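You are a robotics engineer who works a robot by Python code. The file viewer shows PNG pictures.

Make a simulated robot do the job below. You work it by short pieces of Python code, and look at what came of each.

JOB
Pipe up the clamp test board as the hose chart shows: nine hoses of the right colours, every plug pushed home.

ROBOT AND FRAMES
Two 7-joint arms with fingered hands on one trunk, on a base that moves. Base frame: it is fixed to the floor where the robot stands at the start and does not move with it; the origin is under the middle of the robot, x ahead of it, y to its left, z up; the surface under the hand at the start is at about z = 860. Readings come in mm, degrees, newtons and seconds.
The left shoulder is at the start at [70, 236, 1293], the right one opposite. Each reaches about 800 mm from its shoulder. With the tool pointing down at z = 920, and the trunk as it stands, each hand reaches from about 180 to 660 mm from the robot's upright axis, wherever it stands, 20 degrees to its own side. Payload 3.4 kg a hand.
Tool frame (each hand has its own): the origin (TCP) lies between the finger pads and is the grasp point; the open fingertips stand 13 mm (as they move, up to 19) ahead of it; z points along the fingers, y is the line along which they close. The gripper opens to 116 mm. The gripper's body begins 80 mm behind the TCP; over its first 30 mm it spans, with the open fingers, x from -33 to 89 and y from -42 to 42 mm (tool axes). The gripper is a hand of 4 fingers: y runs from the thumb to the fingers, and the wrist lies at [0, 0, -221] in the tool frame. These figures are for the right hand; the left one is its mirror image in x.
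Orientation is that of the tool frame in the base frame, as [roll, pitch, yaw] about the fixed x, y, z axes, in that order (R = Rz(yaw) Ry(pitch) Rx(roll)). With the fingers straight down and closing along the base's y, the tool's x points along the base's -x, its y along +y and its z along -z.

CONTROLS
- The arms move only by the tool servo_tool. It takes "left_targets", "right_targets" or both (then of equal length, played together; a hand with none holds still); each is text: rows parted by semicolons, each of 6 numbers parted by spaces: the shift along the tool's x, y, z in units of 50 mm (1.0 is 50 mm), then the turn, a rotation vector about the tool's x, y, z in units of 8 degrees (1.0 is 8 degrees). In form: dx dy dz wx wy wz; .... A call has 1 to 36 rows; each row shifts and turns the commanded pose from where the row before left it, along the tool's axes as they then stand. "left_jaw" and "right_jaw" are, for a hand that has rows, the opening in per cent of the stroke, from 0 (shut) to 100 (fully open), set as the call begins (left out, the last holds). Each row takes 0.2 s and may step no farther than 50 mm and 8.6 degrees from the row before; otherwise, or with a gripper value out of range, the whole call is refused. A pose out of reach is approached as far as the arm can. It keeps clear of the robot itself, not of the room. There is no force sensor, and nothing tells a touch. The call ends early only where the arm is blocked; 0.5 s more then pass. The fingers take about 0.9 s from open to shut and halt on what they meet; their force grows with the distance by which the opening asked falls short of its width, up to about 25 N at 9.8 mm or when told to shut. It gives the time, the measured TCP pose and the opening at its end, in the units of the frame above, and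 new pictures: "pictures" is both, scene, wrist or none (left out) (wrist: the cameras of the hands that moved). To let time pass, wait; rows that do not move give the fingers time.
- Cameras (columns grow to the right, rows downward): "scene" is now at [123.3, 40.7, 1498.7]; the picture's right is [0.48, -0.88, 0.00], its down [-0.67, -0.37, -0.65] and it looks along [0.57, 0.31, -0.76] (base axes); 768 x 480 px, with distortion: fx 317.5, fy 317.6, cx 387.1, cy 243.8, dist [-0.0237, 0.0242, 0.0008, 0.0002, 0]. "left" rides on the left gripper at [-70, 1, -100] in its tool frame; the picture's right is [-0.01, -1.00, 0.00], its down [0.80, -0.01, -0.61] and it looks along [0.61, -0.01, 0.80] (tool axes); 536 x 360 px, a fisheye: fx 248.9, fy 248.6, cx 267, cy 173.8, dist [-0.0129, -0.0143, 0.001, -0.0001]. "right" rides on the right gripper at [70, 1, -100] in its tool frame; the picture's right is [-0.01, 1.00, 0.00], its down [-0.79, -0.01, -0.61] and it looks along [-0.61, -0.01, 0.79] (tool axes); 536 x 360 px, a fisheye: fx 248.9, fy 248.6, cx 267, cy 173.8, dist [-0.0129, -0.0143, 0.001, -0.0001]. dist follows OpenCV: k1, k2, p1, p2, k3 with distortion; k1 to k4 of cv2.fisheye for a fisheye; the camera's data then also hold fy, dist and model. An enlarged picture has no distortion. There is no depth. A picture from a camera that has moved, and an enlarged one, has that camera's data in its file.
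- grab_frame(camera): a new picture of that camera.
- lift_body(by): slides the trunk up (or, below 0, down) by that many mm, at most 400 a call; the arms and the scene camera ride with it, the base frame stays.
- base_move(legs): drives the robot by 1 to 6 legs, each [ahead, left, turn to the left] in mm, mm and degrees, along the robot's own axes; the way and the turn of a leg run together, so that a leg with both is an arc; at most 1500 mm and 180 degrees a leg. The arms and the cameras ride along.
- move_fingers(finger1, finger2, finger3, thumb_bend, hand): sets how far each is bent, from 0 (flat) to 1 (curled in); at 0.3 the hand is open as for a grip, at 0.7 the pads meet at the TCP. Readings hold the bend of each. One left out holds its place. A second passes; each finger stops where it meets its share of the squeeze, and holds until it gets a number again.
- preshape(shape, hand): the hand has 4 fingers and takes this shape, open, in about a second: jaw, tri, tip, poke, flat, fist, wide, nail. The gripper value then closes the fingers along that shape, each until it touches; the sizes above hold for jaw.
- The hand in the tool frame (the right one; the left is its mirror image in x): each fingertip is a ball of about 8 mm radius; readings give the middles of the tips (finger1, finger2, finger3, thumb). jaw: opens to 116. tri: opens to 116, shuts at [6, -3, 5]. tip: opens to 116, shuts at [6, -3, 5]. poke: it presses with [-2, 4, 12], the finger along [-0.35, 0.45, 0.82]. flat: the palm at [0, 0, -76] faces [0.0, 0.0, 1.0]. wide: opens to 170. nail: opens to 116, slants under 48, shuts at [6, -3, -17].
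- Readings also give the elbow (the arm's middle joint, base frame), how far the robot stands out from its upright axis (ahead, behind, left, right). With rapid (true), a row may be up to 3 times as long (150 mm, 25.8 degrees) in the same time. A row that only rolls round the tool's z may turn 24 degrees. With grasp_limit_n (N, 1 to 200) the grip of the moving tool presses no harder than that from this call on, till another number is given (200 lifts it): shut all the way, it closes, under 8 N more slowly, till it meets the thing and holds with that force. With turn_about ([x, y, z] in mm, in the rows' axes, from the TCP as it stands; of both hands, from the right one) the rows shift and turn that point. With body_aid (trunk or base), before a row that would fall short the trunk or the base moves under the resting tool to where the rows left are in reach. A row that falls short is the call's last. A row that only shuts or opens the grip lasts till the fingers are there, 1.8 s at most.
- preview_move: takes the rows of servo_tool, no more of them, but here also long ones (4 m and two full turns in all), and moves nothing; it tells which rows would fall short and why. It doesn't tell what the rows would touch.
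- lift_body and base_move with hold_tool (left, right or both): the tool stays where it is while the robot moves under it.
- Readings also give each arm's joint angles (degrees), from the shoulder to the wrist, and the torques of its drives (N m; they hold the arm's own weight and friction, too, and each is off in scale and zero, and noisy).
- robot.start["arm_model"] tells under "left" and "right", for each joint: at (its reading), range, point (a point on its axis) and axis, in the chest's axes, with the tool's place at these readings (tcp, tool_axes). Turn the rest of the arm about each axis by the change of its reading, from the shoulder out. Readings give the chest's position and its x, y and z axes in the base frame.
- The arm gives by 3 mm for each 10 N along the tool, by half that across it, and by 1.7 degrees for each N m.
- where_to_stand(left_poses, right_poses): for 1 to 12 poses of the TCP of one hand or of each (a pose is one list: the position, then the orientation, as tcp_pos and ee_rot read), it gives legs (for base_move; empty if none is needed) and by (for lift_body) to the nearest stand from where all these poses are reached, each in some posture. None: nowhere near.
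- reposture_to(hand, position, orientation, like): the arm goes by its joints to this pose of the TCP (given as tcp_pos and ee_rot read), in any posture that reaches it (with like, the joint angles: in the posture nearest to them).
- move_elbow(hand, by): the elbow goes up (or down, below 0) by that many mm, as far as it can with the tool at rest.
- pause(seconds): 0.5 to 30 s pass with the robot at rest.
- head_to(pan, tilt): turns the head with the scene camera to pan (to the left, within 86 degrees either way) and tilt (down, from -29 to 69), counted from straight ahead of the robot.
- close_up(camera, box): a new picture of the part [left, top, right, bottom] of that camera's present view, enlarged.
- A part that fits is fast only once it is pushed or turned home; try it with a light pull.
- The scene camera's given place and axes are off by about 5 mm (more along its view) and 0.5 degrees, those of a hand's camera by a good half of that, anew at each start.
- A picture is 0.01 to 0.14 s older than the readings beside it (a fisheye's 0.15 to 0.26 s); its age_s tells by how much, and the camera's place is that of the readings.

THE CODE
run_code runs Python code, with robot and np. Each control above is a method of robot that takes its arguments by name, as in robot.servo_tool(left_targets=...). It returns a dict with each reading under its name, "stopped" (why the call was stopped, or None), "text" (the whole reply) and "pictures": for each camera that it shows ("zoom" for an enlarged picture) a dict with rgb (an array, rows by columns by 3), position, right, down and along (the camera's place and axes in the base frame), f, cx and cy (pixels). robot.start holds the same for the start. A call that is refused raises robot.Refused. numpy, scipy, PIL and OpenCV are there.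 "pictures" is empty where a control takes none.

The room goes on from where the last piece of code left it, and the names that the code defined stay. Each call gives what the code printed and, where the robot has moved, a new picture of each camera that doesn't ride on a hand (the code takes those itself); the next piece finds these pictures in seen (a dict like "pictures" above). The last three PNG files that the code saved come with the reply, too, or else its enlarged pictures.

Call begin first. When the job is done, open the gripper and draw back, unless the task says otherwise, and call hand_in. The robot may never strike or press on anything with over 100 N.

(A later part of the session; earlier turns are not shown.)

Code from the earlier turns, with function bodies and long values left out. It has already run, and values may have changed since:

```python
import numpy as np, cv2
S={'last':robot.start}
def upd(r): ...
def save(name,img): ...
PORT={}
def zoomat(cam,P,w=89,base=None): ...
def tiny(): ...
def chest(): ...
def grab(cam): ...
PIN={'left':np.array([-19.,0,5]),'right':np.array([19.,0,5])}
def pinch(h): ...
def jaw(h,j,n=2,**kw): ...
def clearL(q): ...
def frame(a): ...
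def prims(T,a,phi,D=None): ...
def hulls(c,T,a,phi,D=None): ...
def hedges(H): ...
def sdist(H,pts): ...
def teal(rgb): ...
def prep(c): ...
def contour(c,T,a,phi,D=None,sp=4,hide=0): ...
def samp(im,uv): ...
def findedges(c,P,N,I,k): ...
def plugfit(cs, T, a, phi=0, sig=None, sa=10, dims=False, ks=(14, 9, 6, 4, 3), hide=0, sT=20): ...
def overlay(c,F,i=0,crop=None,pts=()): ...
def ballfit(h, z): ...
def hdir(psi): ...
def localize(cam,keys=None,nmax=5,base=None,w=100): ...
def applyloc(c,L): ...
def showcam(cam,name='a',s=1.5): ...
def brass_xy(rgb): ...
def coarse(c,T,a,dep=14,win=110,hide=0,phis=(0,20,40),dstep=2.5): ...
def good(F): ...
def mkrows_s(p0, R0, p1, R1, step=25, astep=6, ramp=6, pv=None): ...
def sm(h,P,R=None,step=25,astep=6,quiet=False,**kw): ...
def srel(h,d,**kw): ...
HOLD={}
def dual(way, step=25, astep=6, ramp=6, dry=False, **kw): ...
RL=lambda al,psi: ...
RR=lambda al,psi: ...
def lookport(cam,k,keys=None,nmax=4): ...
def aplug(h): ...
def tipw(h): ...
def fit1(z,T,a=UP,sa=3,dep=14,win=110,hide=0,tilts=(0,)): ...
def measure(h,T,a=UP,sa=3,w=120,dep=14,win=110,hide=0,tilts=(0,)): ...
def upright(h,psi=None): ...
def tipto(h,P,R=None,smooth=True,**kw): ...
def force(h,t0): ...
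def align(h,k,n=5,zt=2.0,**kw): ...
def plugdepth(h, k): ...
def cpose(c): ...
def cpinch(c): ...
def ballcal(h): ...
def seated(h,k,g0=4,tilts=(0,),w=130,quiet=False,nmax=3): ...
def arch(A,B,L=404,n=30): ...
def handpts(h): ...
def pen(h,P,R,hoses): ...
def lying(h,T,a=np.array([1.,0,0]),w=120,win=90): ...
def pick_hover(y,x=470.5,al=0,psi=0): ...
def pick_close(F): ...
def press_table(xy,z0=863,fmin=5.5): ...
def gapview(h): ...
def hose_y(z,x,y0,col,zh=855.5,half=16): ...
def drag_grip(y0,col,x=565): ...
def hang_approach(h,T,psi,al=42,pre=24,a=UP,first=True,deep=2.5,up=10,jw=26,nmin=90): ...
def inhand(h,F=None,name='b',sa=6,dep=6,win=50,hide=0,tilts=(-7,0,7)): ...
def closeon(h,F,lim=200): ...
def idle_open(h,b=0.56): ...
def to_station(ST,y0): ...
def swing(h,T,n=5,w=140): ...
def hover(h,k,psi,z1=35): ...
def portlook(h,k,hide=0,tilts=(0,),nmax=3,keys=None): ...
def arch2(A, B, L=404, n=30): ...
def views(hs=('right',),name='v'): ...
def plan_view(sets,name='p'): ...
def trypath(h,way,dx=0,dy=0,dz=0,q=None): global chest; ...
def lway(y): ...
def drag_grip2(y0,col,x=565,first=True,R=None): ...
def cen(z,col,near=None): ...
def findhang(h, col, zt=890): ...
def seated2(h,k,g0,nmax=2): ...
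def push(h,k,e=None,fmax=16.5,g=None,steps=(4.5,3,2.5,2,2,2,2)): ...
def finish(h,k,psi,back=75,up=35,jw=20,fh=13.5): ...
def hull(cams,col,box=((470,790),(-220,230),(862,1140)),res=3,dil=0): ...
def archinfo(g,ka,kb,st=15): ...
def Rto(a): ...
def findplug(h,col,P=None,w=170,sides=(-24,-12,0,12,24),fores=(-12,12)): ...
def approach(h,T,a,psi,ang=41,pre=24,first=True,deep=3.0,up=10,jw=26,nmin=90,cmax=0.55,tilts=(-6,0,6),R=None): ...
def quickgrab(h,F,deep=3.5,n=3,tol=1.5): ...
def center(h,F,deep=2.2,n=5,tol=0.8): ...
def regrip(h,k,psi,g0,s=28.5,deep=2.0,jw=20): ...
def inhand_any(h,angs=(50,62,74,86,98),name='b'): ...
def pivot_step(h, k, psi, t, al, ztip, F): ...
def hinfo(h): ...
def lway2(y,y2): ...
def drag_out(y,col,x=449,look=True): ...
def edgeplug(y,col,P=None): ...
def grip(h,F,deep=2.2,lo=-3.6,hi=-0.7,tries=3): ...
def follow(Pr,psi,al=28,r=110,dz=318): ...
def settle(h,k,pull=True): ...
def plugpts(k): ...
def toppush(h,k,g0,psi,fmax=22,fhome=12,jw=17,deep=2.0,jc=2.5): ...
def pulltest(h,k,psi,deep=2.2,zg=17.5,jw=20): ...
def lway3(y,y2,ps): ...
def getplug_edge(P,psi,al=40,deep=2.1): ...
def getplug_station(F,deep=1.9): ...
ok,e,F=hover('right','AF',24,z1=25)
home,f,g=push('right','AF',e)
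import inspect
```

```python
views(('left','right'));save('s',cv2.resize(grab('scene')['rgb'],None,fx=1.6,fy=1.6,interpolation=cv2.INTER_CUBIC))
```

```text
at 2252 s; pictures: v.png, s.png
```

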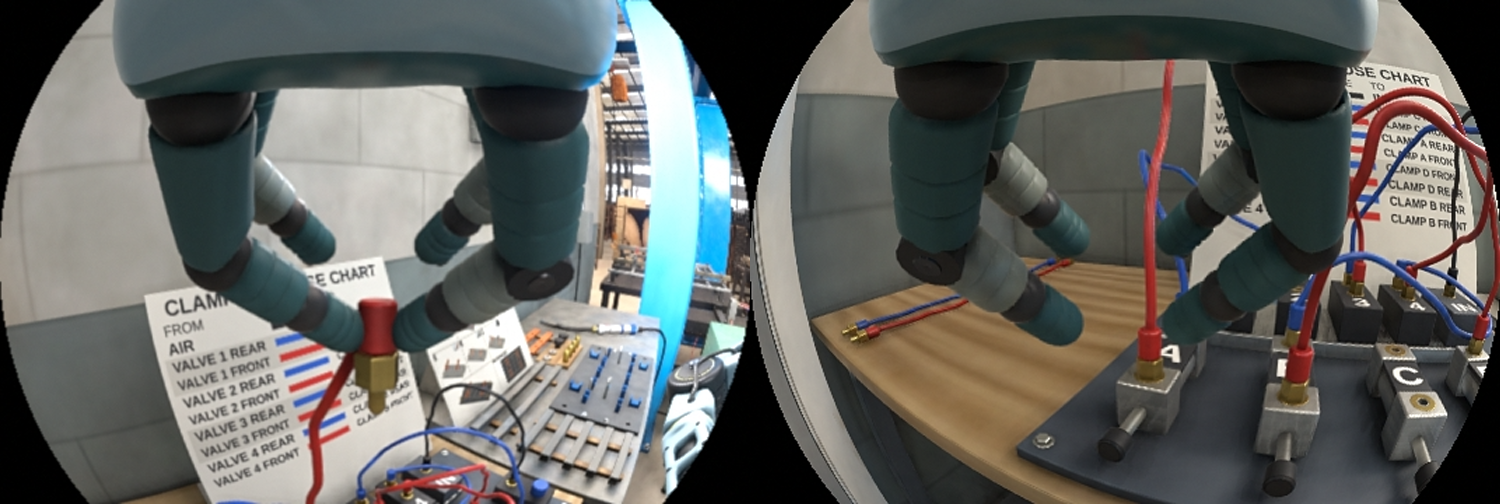

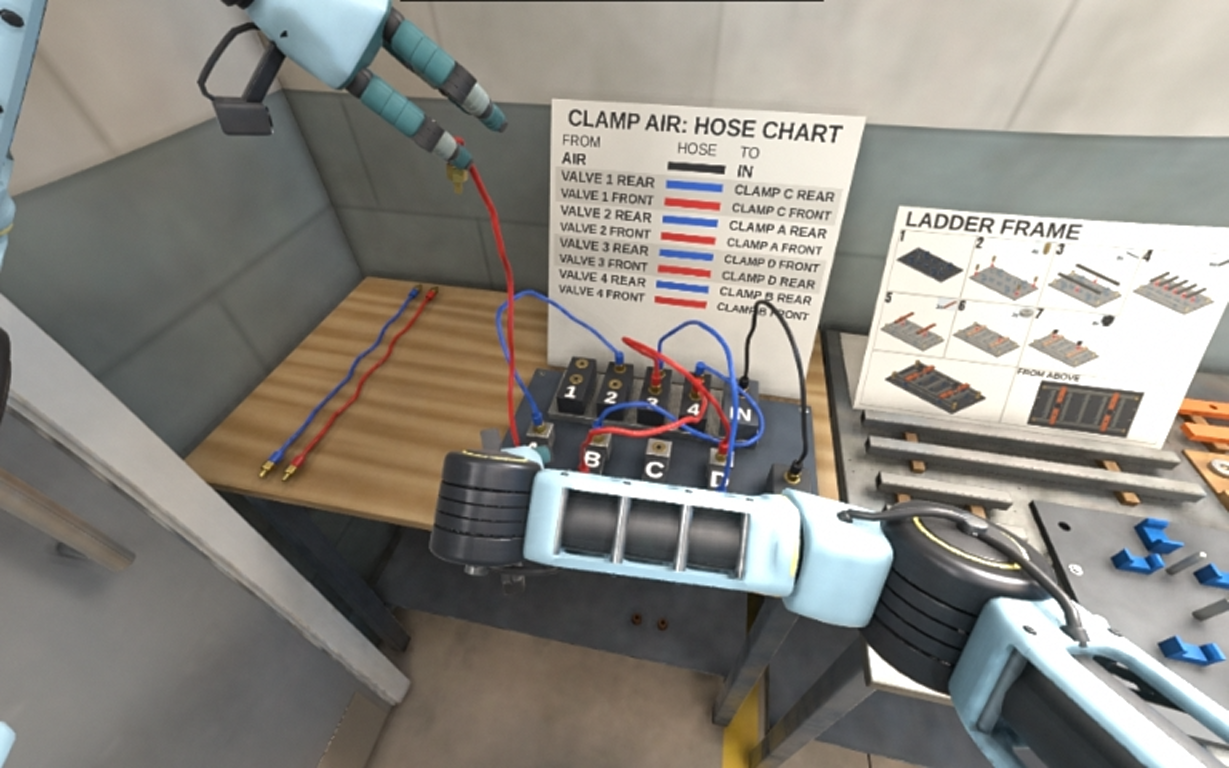

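```python
dual([(None,None,[425,130,1040],RR(41,30)),(None,None,[415,60,1075],RR(38,45)),(None,None,[425,-100,1110],RR(38,55)),(None,None,[440,-328,1120],RR(35,80))])
jaw('right',100,3)
sm('left',[490,160,1225],RL(42,-45),step=15)
r=upd(robot.base_move(legs=[[90,0,0]]));print(r['stopped'],pinch('left'),pinch('right'),chest()[0])
cp,cR=chest()
z,F=inhand('left',name=None,tilts=(-6,0,6));print(F['cost'],hinfo('left'))
R=upright('left',-60);print(R)
views(('left',))
```

```text
max span 517 rows 28
L [ 534.58  147.27 1293.47] [-0.1  -2.49 -1.1 ] [ 89.  53. -42.  97.  95. -95. -89.] clear 67 
R [ 442.27 -329.55 1118.73] [ 2.27 -1.55 -1.27] [ 49.  76. -30. 113. -65.  87.  46.]
left pinch [ 489.99  162.38 1227.57] err [-0.01  2.38  2.57] q [ 73.  69. -37. 115. 100. -84. -88.] clear 65
None [ 581.54  161.3  1226.7 ] [ 533.27 -329.15 1118.33] [ 111.1  -69.7 1234.2]
left in hand: angle 50.3 side 0.3 s 28.8 out -1.2 lat 2.6 cost 0.17 161
0.17026833851390608 angle 50.3 s 28.8 out -1.2 lat 2.6
[[ 0.32 -0.87  0.38]
 [-0.55 -0.5  -0.67]
 [ 0.77  0.   -0.64]]
at 2266 s; pictures: scene, v.png
```

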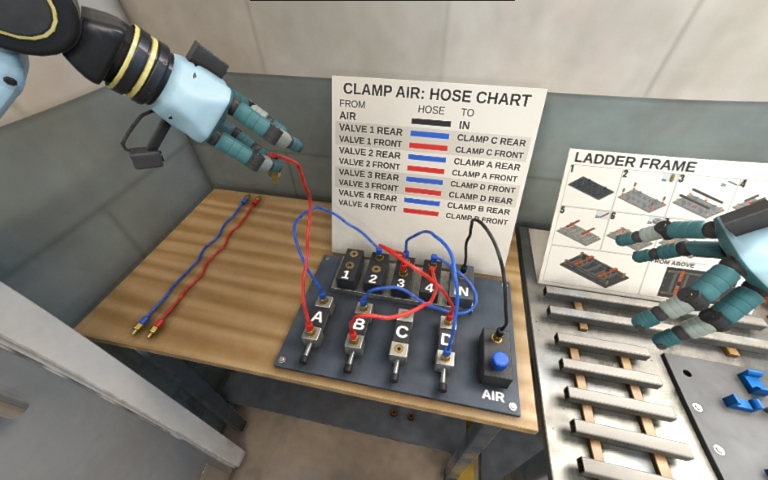

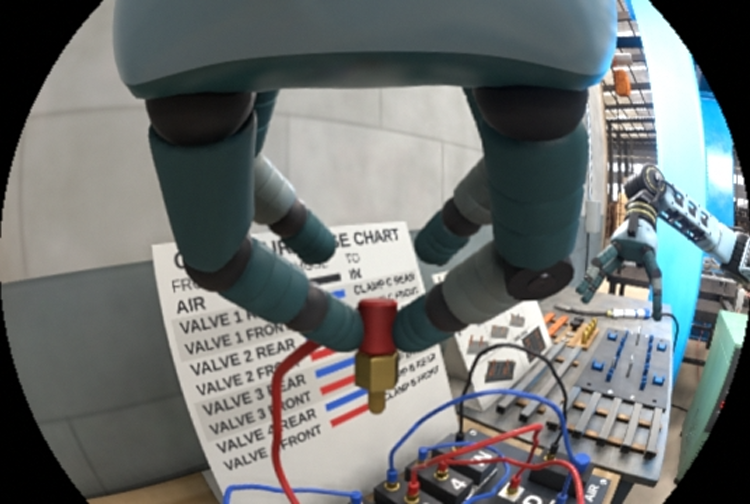

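```python
R=upright('left',-60)
trypath('left',[([640,115,1190],R),([685,60,1100],R),([685,53,1010],R),([685,53,940],R)])
sm('left',[645,112,1185],R,step=15);sm('left',[685,56,1085],R,step=15)
z,F=inhand('left',name=None,tilts=(-6,0,6));views(('left','right'))
```

```text
[ 640  115 1190] [  66.   58.  -39.  102.  102.  -75. -110.] 0.0 44 [ 333.  387. 1191.]
   [ 685   60 1100] [  61.   48.  -47.   97.   91.  -65. -113.] 0.0 83 [ 361.  354. 1156.]
   [ 685   53 1010] [  51.   47.  -50.   96.   88.  -55. -118.] 0.0 82 [ 346.  352. 1124.]
   [685  53 940] [  45.   45.  -52.   91.   87.  -48. -125.] 0.0 88 [ 338.  343. 1100.]
left pinch [ 643.89  113.03 1184.32] err [-1.11  1.03 -0.68] q [  66.   58.  -39.  103.  101.  -74. -110.] clear 45
left pinch [ 686.39   56.33 1084.22] err [ 1.39  0.33 -0.78] q [  59.   48.  -48.   98.   90.  -62. -112.] clear 81
left in hand: angle 51.8 side 0.2 s 29.6 out -0.1 lat 2.5 cost 0.25 165
at 2272 s; pictures: scene, v.png
```

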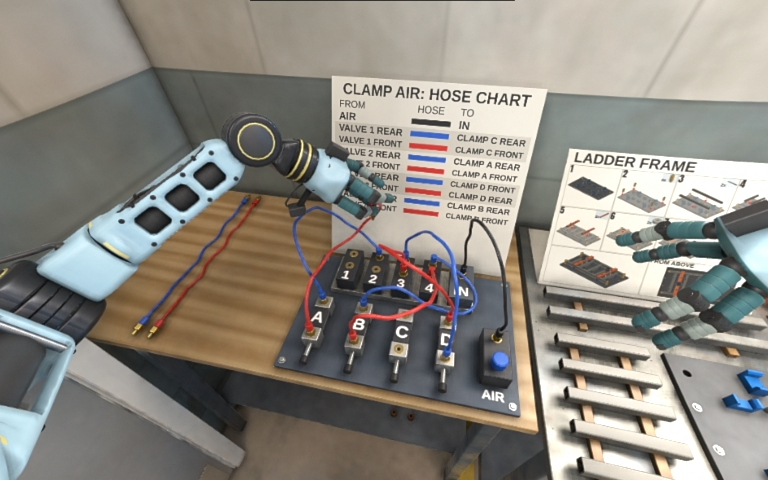

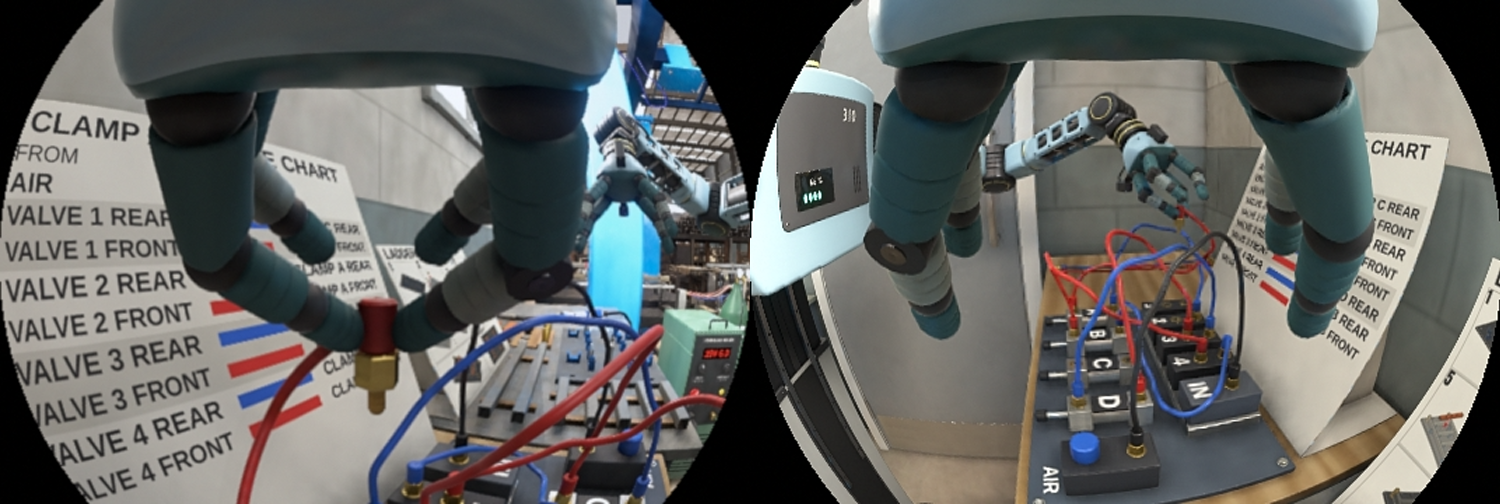

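```python
a=zoomat('scene',[650,70,990],w=200);b=zoomat('right',[650,70,990],w=130)
save('a',np.hstack([cv2.resize(a['rgb'],(760,760)),cv2.resize(b['rgb'][::-1,::-1],(760,760))]));print(a['rgb'].shape,b['rgb'].shape)
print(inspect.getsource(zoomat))
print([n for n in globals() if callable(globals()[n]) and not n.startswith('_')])
```

```text
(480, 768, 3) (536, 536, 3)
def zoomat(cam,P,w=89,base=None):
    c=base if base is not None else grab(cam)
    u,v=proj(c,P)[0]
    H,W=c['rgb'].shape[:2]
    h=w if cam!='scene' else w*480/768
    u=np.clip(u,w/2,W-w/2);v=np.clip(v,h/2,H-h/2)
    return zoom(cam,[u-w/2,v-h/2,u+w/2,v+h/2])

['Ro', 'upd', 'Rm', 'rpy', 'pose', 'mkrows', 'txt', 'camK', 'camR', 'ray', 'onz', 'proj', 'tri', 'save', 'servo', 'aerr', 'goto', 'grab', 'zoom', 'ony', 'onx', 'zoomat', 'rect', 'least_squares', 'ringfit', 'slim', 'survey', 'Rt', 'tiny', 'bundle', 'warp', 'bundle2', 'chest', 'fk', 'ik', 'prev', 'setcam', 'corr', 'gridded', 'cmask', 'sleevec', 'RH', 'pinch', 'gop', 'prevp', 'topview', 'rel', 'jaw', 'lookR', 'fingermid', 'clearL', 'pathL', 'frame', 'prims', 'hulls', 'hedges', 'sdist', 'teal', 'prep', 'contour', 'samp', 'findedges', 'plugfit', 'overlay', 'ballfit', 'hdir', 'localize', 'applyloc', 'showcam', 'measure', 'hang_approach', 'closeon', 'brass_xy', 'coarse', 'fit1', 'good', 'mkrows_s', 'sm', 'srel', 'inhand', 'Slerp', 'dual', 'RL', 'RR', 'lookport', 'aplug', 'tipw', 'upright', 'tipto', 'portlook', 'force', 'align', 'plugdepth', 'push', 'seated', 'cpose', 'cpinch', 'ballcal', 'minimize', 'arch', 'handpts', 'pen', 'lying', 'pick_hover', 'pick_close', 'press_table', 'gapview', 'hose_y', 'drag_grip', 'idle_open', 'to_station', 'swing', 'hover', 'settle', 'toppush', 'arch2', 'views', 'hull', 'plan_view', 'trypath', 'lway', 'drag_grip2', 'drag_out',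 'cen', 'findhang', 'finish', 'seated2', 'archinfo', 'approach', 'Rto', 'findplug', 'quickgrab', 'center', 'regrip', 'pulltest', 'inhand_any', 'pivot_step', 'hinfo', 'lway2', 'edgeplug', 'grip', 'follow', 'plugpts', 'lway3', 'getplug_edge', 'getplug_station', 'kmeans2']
at 2272 s; pictures: a.png
```

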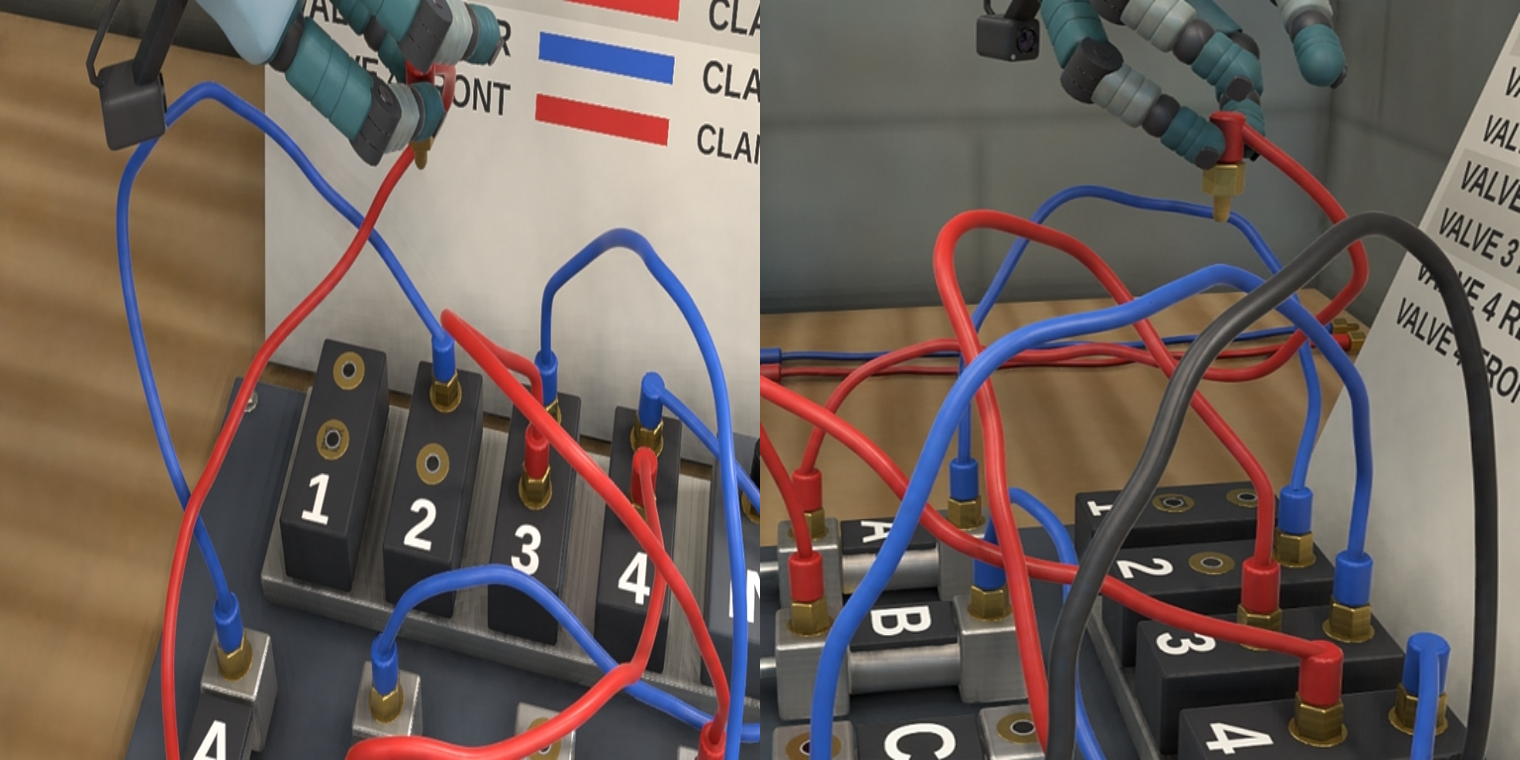

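```python
cp,cR=chest()
for psi in (-60,-45,-75):
    print(psi);R=RL(38,psi)
    trypath('left',[([640,130,1220],R),([620,240,1260],R),([640,310,1235],R),([720,320,1180],R),([760,280,1160],R),([740,180,1170],R),([700,80,1150],R)])
```

```text
-60
   [ 640  130 1220] [  81.   50.  -45.   93.   98.  -92. -107.] 0.0 77 [ 369.  362. 1224.]
   [ 620  240 1260] [  84.   59.  -40.   83.  104. -103. -119.] 0.0 43 [ 337.  389. 1242.]
   [ 640  310 1235] [  84.   60.  -41.   69.  101. -105. -134.] 0.0 41 [ 334.  391. 1241.]
   [ 720  320 1180] [  90.   45.  -48.   40.   92. -100. -151.] 0.0 102 [ 387.  342. 1253.]
   [ 760  280 1160] [  93.   34.  -50.   26.   89.  -95. -155.] 0.0 155 [ 417.  298. 1266.]
   [ 740  180 1170] [  83.   40.  -49.   61.   92.  -90. -130.] 0.0 128 [ 404.  322. 1227.]
   [ 700   80 1150] [  77.   40.  -51.   83.   89.  -83. -111.] 0.0 126 [ 401.  323. 1201.]
-45
   [ 640  130 1220] [ 81.  53. -45. 100.  90. -89. -89.] 0.0 68 [ 361.  369. 1225.]
   [ 620  240 1260] [  83.   63.  -39.   92.   99.  -97. -103.] 0.0 31 [ 322.  399. 1239.]
   [ 640  310 1235] [  80.   65.  -39.   80.   98.  -97. -117.] 0.0 25 [ 312.  405. 1235.]
   [ 720  320 1180] [  82.   53.  -45.   59.   90.  -92. -130.] 0.0 68 [ 362.  369. 1231.]
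   [ 760  280 1160] [  84.   44.  -48.   52.   87.  -87. -130.] 0.0 107 [ 391.  339. 1231.]
   [ 740  180 1170] [  80.   44.  -49.   73.   85.  -84. -111.] 0.0 107 [ 391.  338. 1217.]
   [ 700   80 1150] [ 76.  42. -51.  91.  80. -81. -92.] 0.0 117 [ 395.  330. 1199.]
-75
   [ 640  130 1220] [  82.   46.  -44.   83.  103.  -98. -124.] 0.0 96 [ 383.  348. 1226.]
   [ 620  240 1260] [  87.   53.  -41.   72.  106. -111. -135.] 0.0 64 [ 357.  373. 1248.]
   [ 640  310 1235] [  90.   53.  -44.   55.  101. -114. -151.] 0.0 66 [ 359.  371. 1256.]
   [ 720  320 1180] [  97.   37.  -51.   22.   90. -107. -171.] 10.0 136 [ 406.  311. 1282.]
   [ 760  280 1160] [  96.   30.  -52.   17.   90. -100. -171.] 17.4 172 [ 423.  282. 1280.]
   [ 740  180 1170] [  89.   32.  -50.   42.   95.  -99. -151.] 0.0 164 [ 422.  291. 1248.]
   [ 700   80 1150] [  79.   36.  -50.   72.   96.  -90. -130.] 0.0 146 [ 413.  306. 1207.]
at 2272 s; pictures: none, as the robot has not moved
```

```python
R=RL(38,-65)
sm('left',[660,100,1200],R,step=15);sm('left',[625,235,1255],R,step=15);sm('left',[650,305,1225],R,step=12)
z,F=inhand('left',name=None,tilts=(-6,0,6));views(('left','right'))
```

```text
left pinch [ 659.26   99.31 1201.42] err [-0.74 -0.69  1.42] q [  80.   44.  -46.   88.   96.  -91. -112.] clear 105
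left pinch [ 626.07  236.43 1253.21] err [ 1.07  1.43 -1.79] q [  83.   57.  -39.   81.  104. -104. -124.] clear 50
left pinch [ 647.67  304.18 1226.25] err [-2.33 -0.82  1.25] q [  83.   57.  -40.   67.  100. -107. -139.] clear 50
left in hand: angle 50.9 side 0.1 s 29.3 out -1.2 lat 1.8 cost 0.16 161
at 2283 s; pictures: scene, v.png
```

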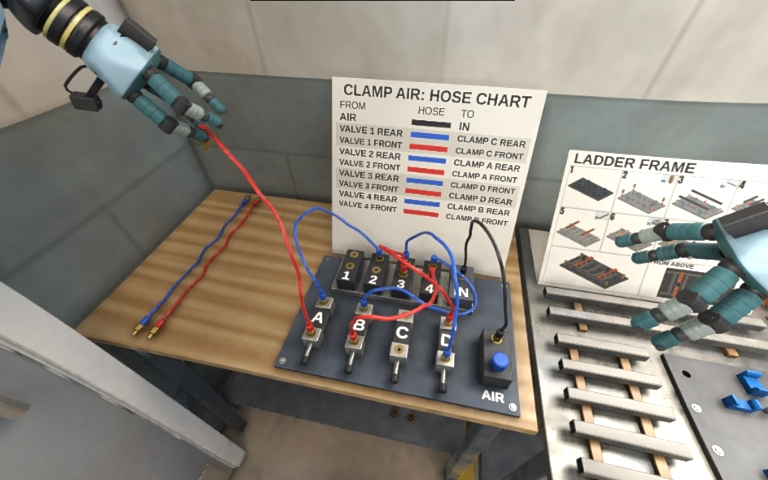

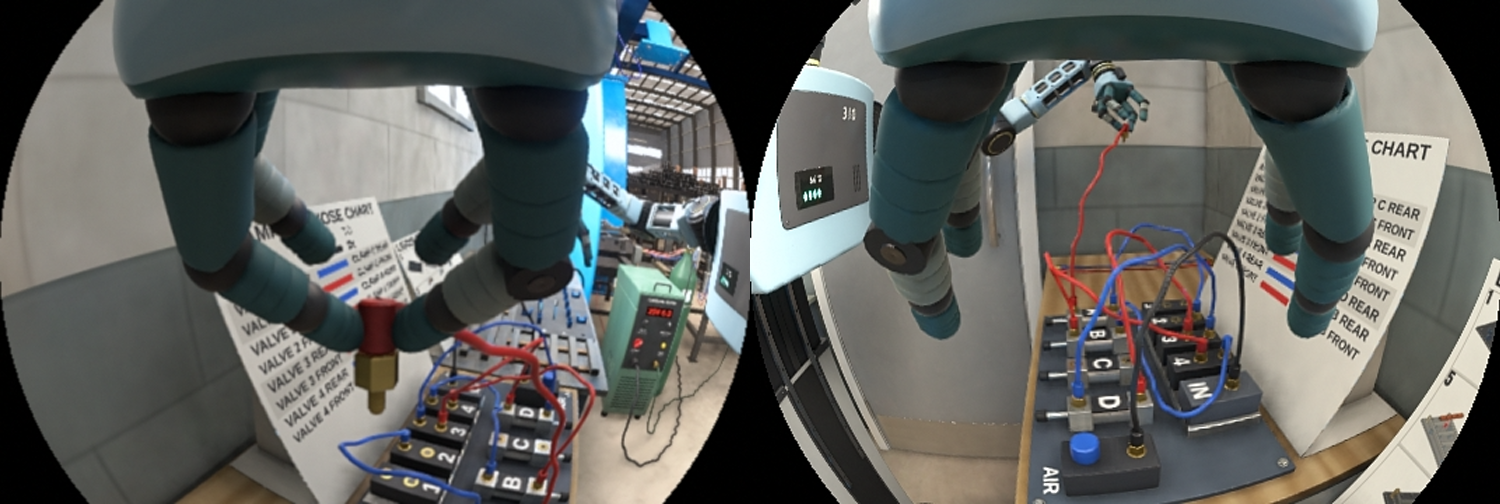

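```python
R=RL(39,-62)
sm('left',[725,260,1185],R,step=12);sm('left',[735,150,1160],R,step=12);sm('left',[700,70,1105],R,step=12)
z,F=inhand('left',name=None,tilts=(-6,0,6))
a=zoomat('scene',[630,70,1010],w=220);b=zoomat('right',[630,70,1010],w=140)
save('a',np.hstack([cv2.resize(a['rgb'],(960,600)),cv2.resize(b['rgb'][::-1,::-1],(600,600))]));views(('left',))
```

```text
left pinch [ 725.79  260.89 1185.5 ] err [0.79 0.89 0.5 ] q [  84.   44.  -43.   54.   92.  -98. -141.] clear 106
left pinch [ 735.42  149.16 1161.14] err [ 0.42 -0.84  1.14] q [  80.   40.  -49.   67.   93.  -88. -128.] clear 129
left pinch [ 700.08   70.74 1103.26] err [ 0.08  0.74 -1.74] q [  70.   41.  -51.   86.   88.  -78. -114.] clear 122
left in hand: angle 52.0 side -0.5 s 29.1 out -1.4 lat 2.6 cost 0.16 164
at 2292 s; pictures: scene, a.png, v.png
```

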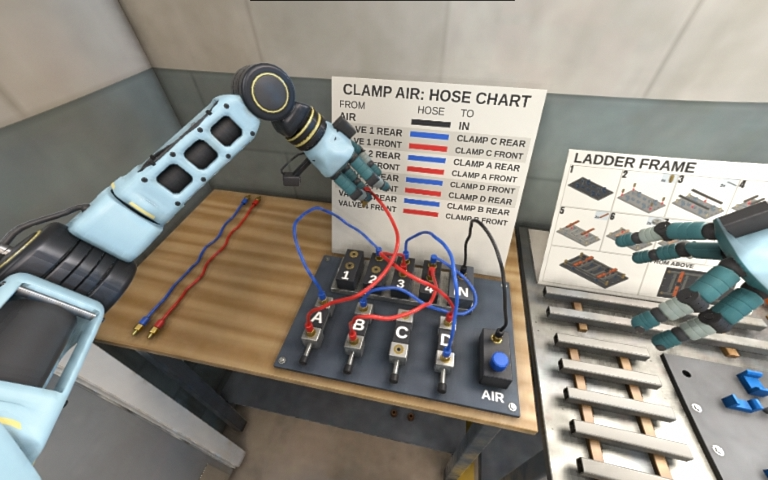

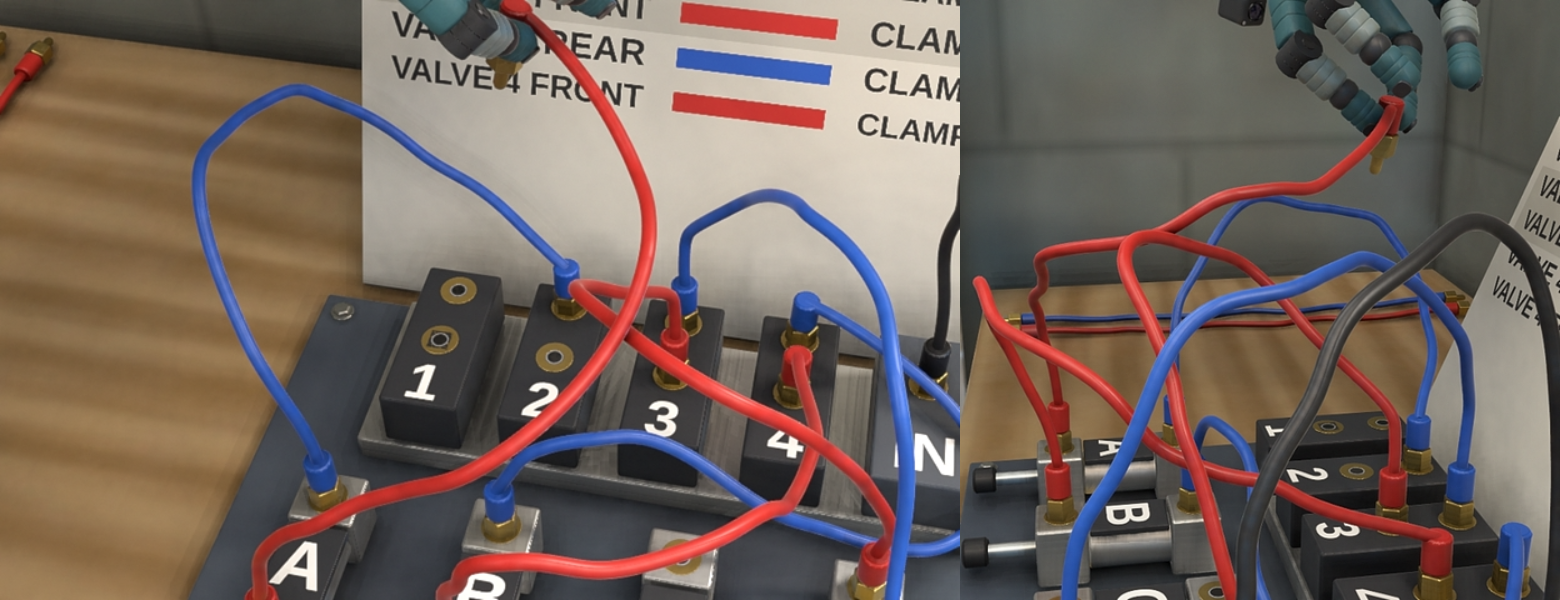

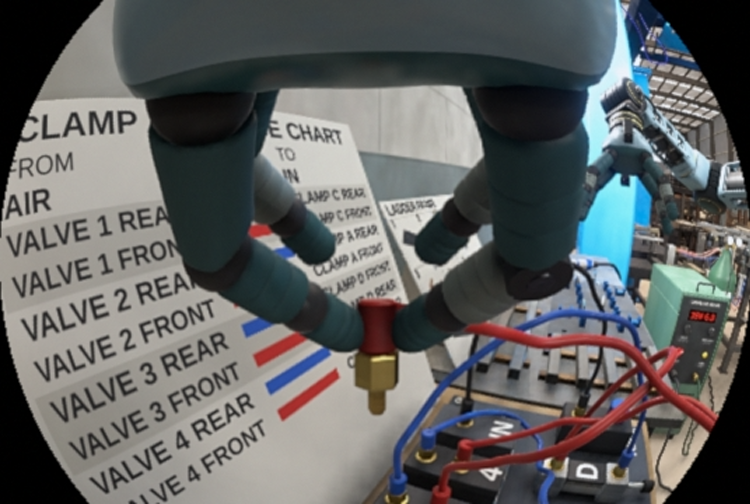

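```python
tipto('left',PORT['V2F']+[0,0,60],upright('left',-62),step=10)
z,F=inhand('left',name=None,tilts=(-6,0,6))
a=zoomat('scene',[630,70,980],w=220);b=zoomat('right',[630,70,980],w=140)
save('a',np.hstack([cv2.resize(a['rgb'],(960,600)),cv2.resize(b['rgb'][::-1,::-1],(600,600))]));views(('left',))
```

```text
left pinch [ 688.06   51.29 1002.12] err [ 0.49 -1.44  1.  ] q [  48.   46.  -48.   95.   88.  -54. -123.] clear 86
left in hand: angle 54.7 side -0.9 s 29.7 out -0.5 lat 2.6 cost 0.19 172
at 2296 s; pictures: scene, a.png, v.png
```

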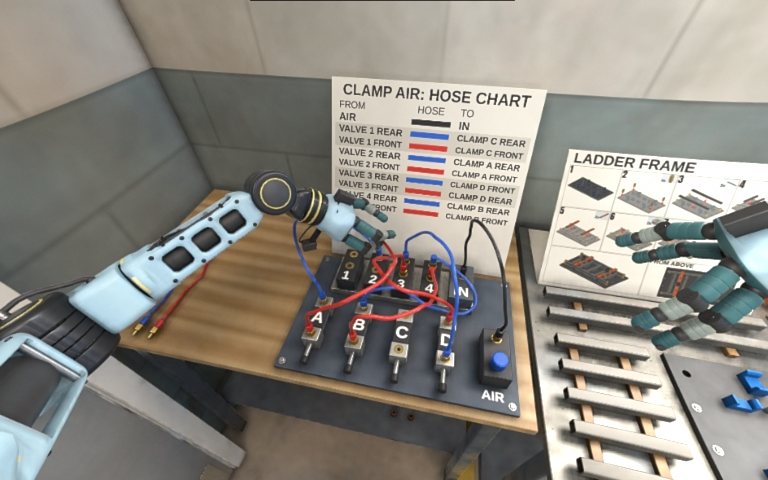

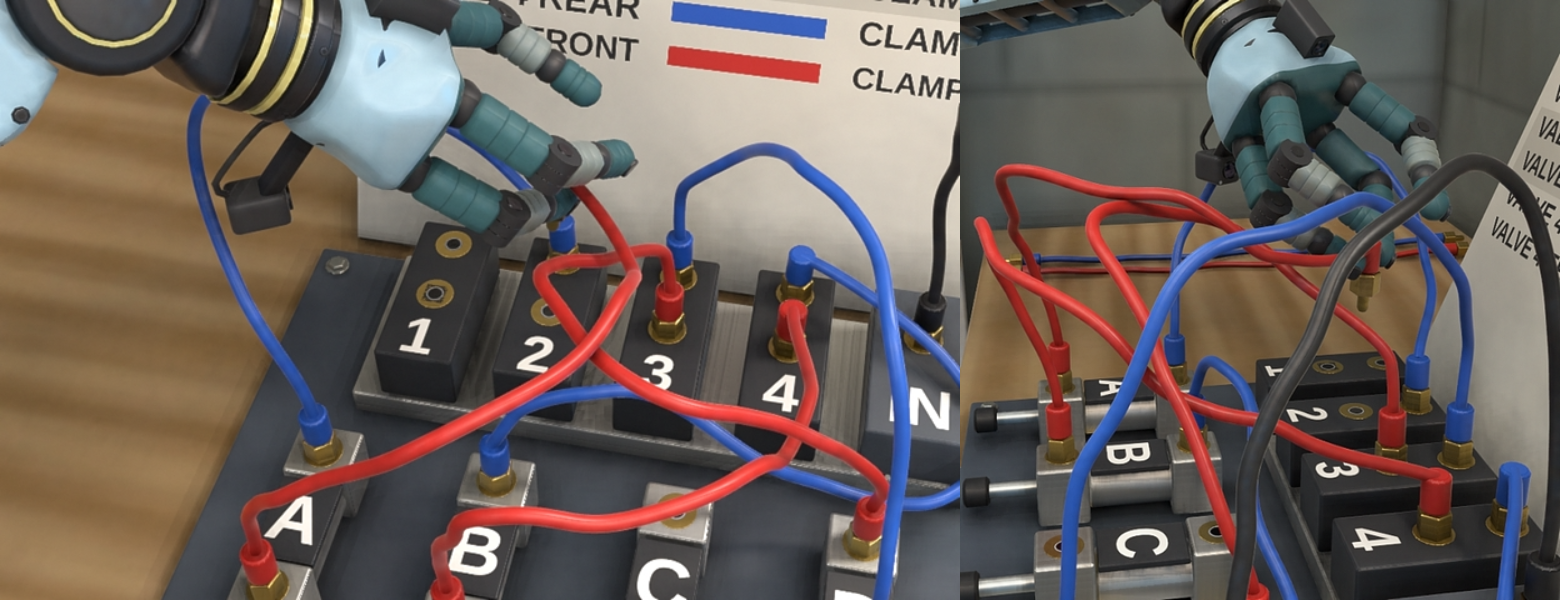

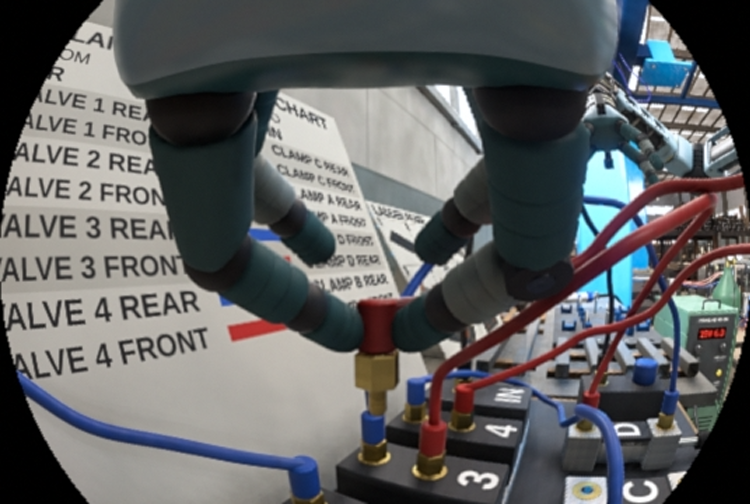

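```python
ok,e,F=hover('left','V2F',-60,z1=28);print(ok,e,hinfo('left'));views(('left',))
```

```text
left pinch [686.05  53.74 968.29] err [-1.06  0.19 -1.38] q [  42.   47.  -47.   94.   89.  -48. -127.] clear 83
left in hand: angle 57.4 side -0.4 s 29.5 out -0.7 lat 2.7 cost 0.28 174
left pinch [687.61  53.72 950.16] err [0.36 0.25 1.68] q [  40.   47.  -48.   93.   92.  -43. -132.] clear 81
tip-port [ 2.3  -4.3   9.17] axis [-0.03  0.04  1.  ] cost 0.22 157 ['V1R', 'V2F'] res 0.01
tip-port [0.44 0.33 1.85] axis [-0.03  0.04  1.  ] cost 0.27 159 ['V1F', 'V1R', 'V2F'] res 0.02
True [0.44 0.33 1.85] angle 54.8 s 29.7 out -0.1 lat 2.5
at 2304 s; pictures: scene, a.png, v.png
```

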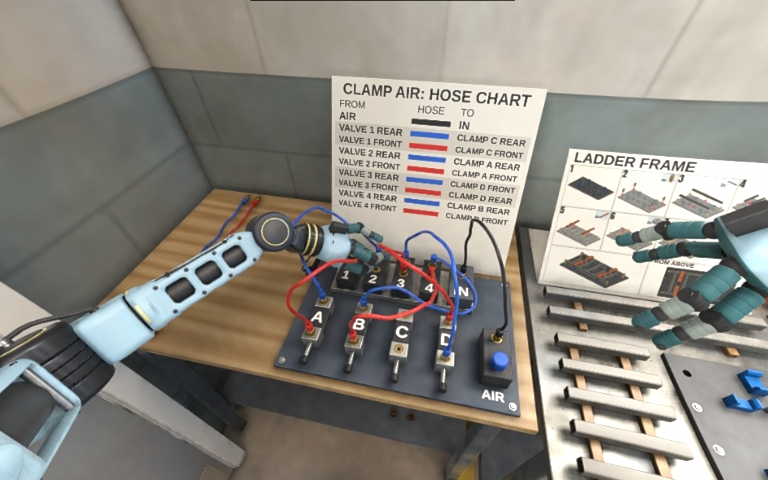

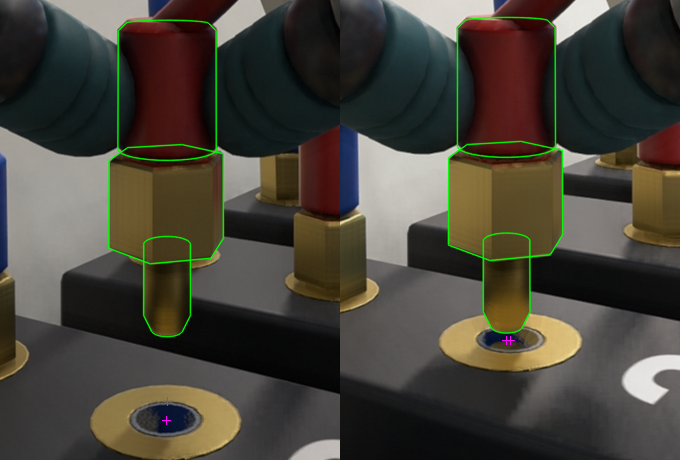

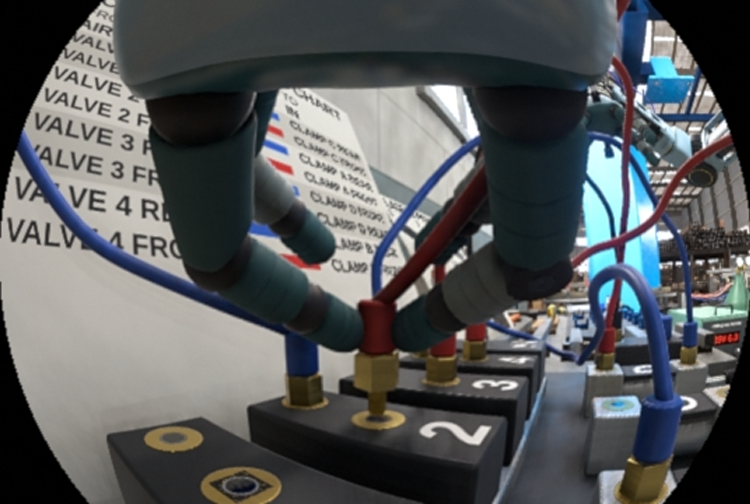

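```python
home,f,g=push('left','V2F',e);print(home,f,g)
```

```text
down 6.8 gap 7.6 s 30.3 foot [ 0.52 -1.28] axis [ 0.02 -0.02] pinch [1.   3.21] force [-0.56  0.23  3.63] cost 0.44 128
down 4.5 gap 4.8 s 29.6 foot [ 0.65 -1.7 ] axis [ 0.01 -0.04] pinch [0.43 2.46] force [0.66 0.66 7.37] cost 0.45 127
down 3.0 gap 4.5 s 29.4 foot [ 0.4  -1.61] axis [-0.   -0.03] pinch [-0.06  3.3 ] force [ 0.04  0.68 11.8 ] cost 0.45 126
down 2.5 gap 3.5 s 29.2 foot [ 0.49 -1.49] axis [ 0.01 -0.06] pinch [-0.23  2.38] force [ 0.78  0.31 14.76] cost 0.49 130
down 2.0 gap 0.1 s 28.7 foot [ 0.75 -1.53] axis [ 0.   -0.02] pinch [0.29 2.21] force [ 0.78 -0.77 11.5 ] cost 0.44 128
True [ 0.78 -0.77 11.5 ] 0.13641064480066234
at 2311 s; pictures: scene, a.png
```

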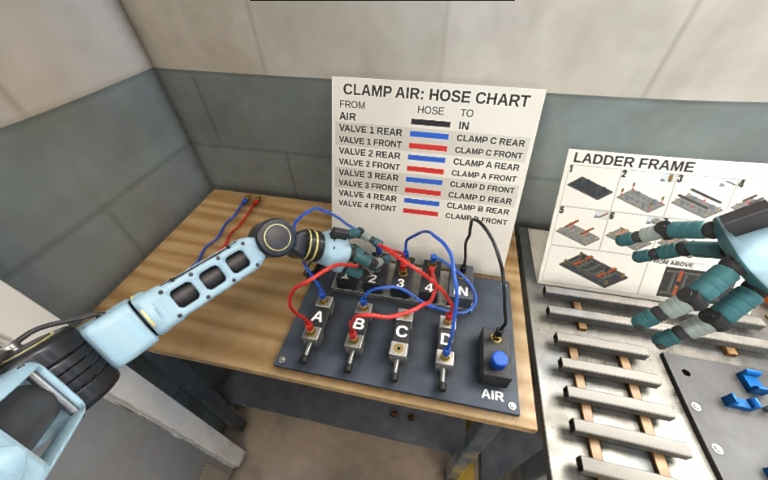

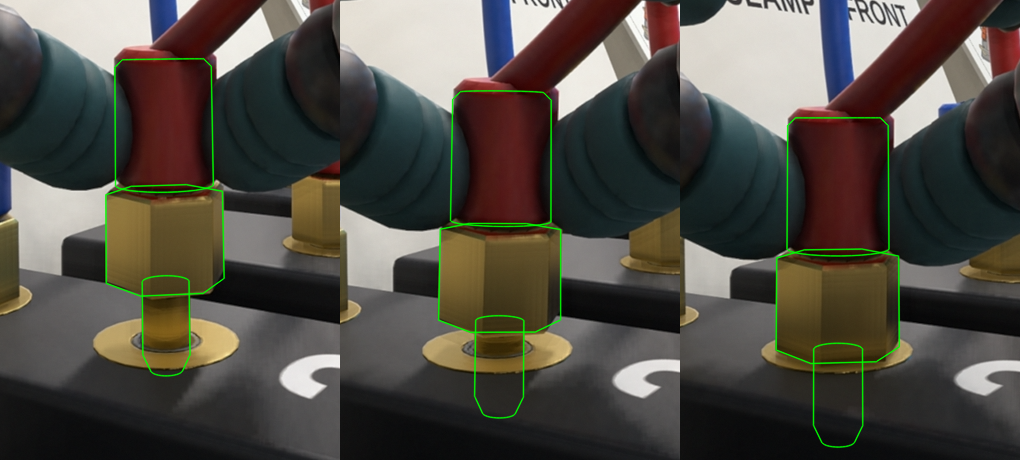

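```python
print(finish('left','V2F',-60,back=0,jw=20));views(('left',))
a=zoomat('scene',[630,110,980],w=200);save('a',a['rgb'])
```

```text
press 14.1 pinch z 17.3 gap 0.1
pressed 14.1
V2F gap 0.0 foot [ 1.43 -2.35 -0.73] axis [ 0.02 -0.03  1.  ] cost 0.48 131 ['V1F', 'V1R'] pinch [ 1.25  2.13 19.3 ]
pull -3.3
held True
V2F gap 0.5 foot [-0.45  1.22  0.82] axis [0.01 0.04 1.  ] cost 0.16 144 ['V1F', 'V1R'] pinch [ 1.24  2.55 19.69]
True
at 2317 s; pictures: scene, b.png, v.png, a.png
```

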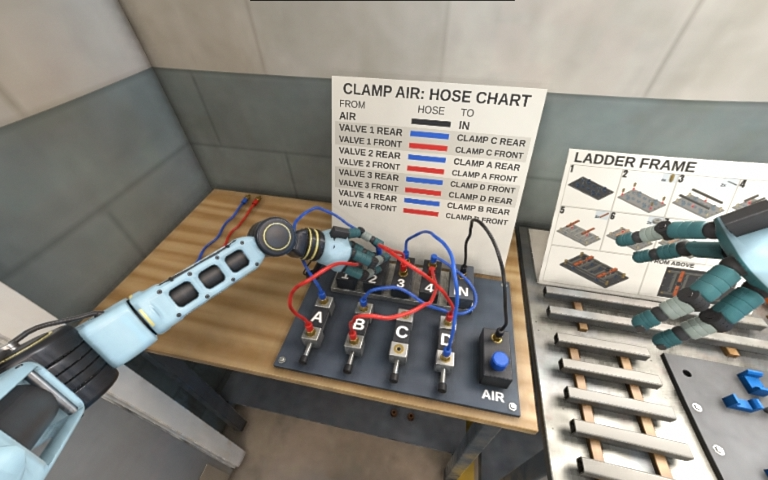

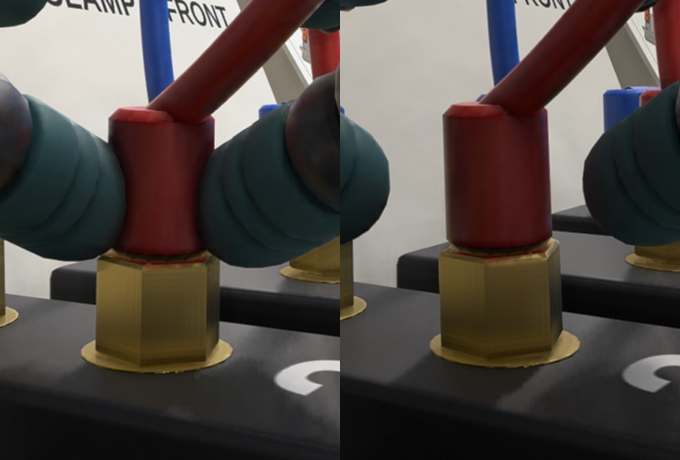

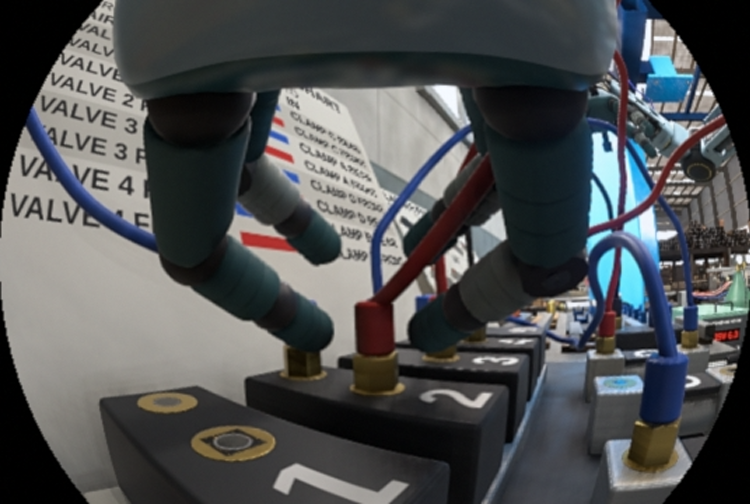

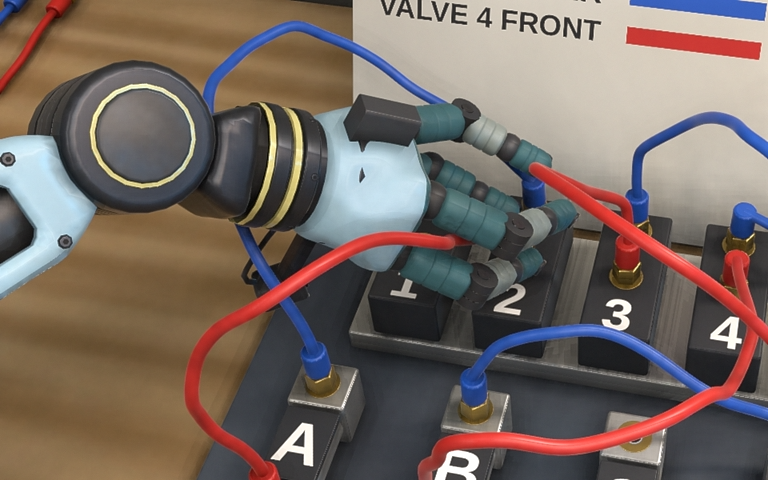

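```python
srel('left',[2,14,22],step=6);srel('left',[14,16,45],step=8)
a=zoomat('scene',[630,110,1000],w=220)
srel('left',[6,30,55],step=8)
b=zoomat('scene',[630,110,1000],w=220);save('a',np.hstack([a['rgb'],b['rgb']]));views(('left',))
```

```text
left pinch [686.44  72.29 952.25] err [-1.2  1.3 -0.3] q [  38.   49.  -45.   92.   95.  -44. -136.] clear 74
left pinch [702.84  88.59 996.85] err [ 2.4  0.3 -0.4] q [  43.   49.  -43.   91.   97.  -50. -134.] clear 71
left pinch [ 709.1   112.61 1046.05] err [ 0.26 -5.99 -5.8 ] q [  46.   53.  -40.   92.  102.  -53. -133.] clear 59
at 2326 s; pictures: scene, a.png, v.png
```

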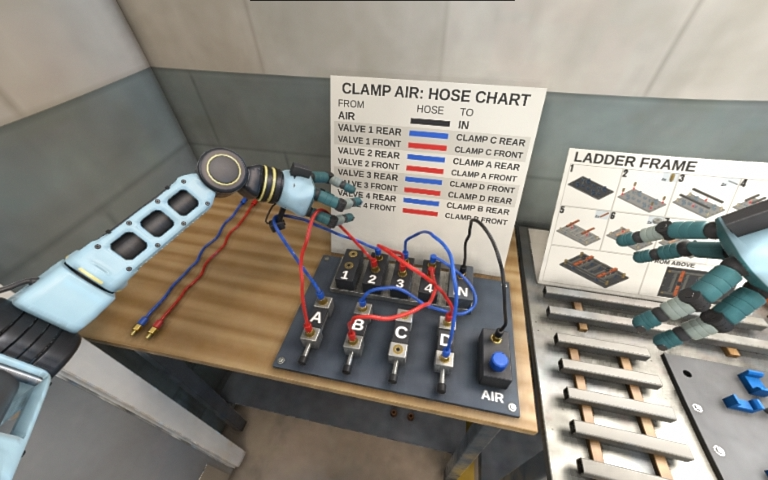

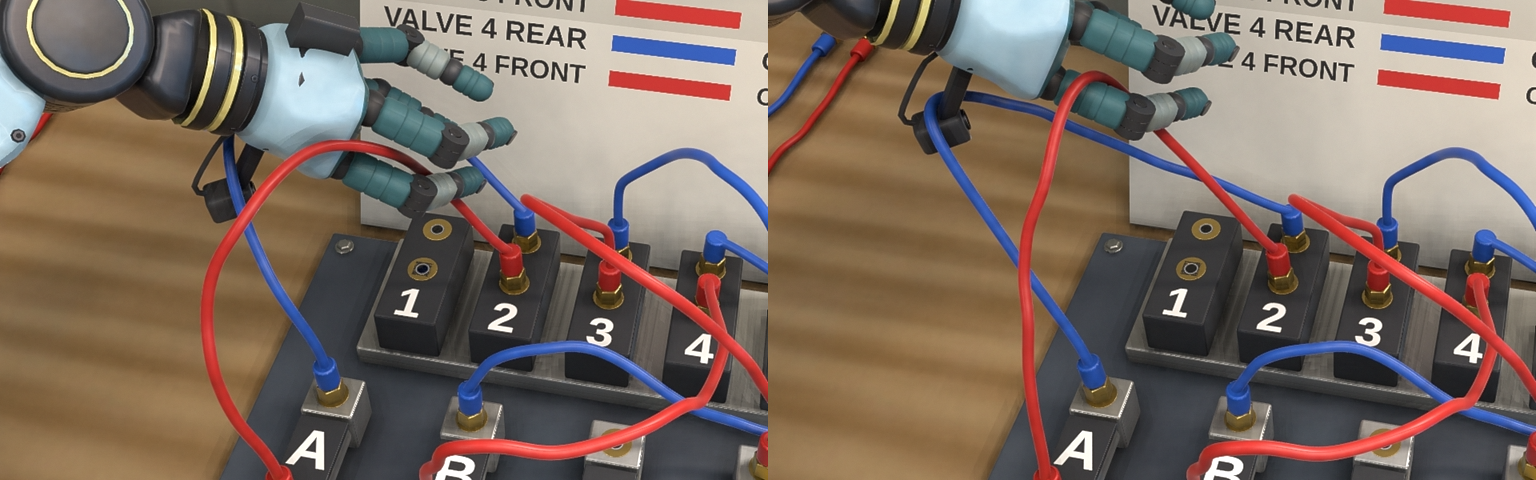

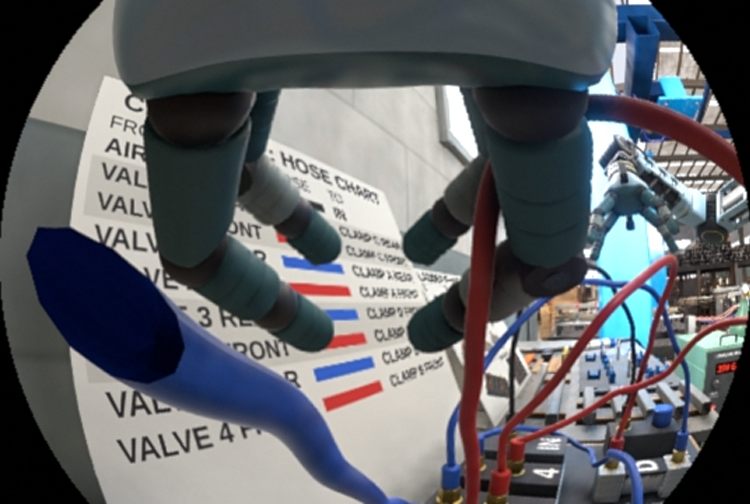

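```python
sm('left',[700,70,1025],step=8)
a=zoomat('scene',[630,110,1000],w=220);b=zoomat('right',[650,110,1020],w=120)
save('a',np.hstack([cv2.resize(a['rgb'],(960,600)),cv2.resize(b['rgb'][::-1,::-1],(600,600))]));views(('left',))
print(grab('left')['position'])
```

```text
left pinch [ 697.01   77.34 1029.97] err [-2.99  7.34  4.97] q [  47.   50.  -44.   95.   95.  -52. -127.] clear 67
[ 636.62  172.9  1044.45]
at 2328 s; pictures: scene, a.png, v.png
```

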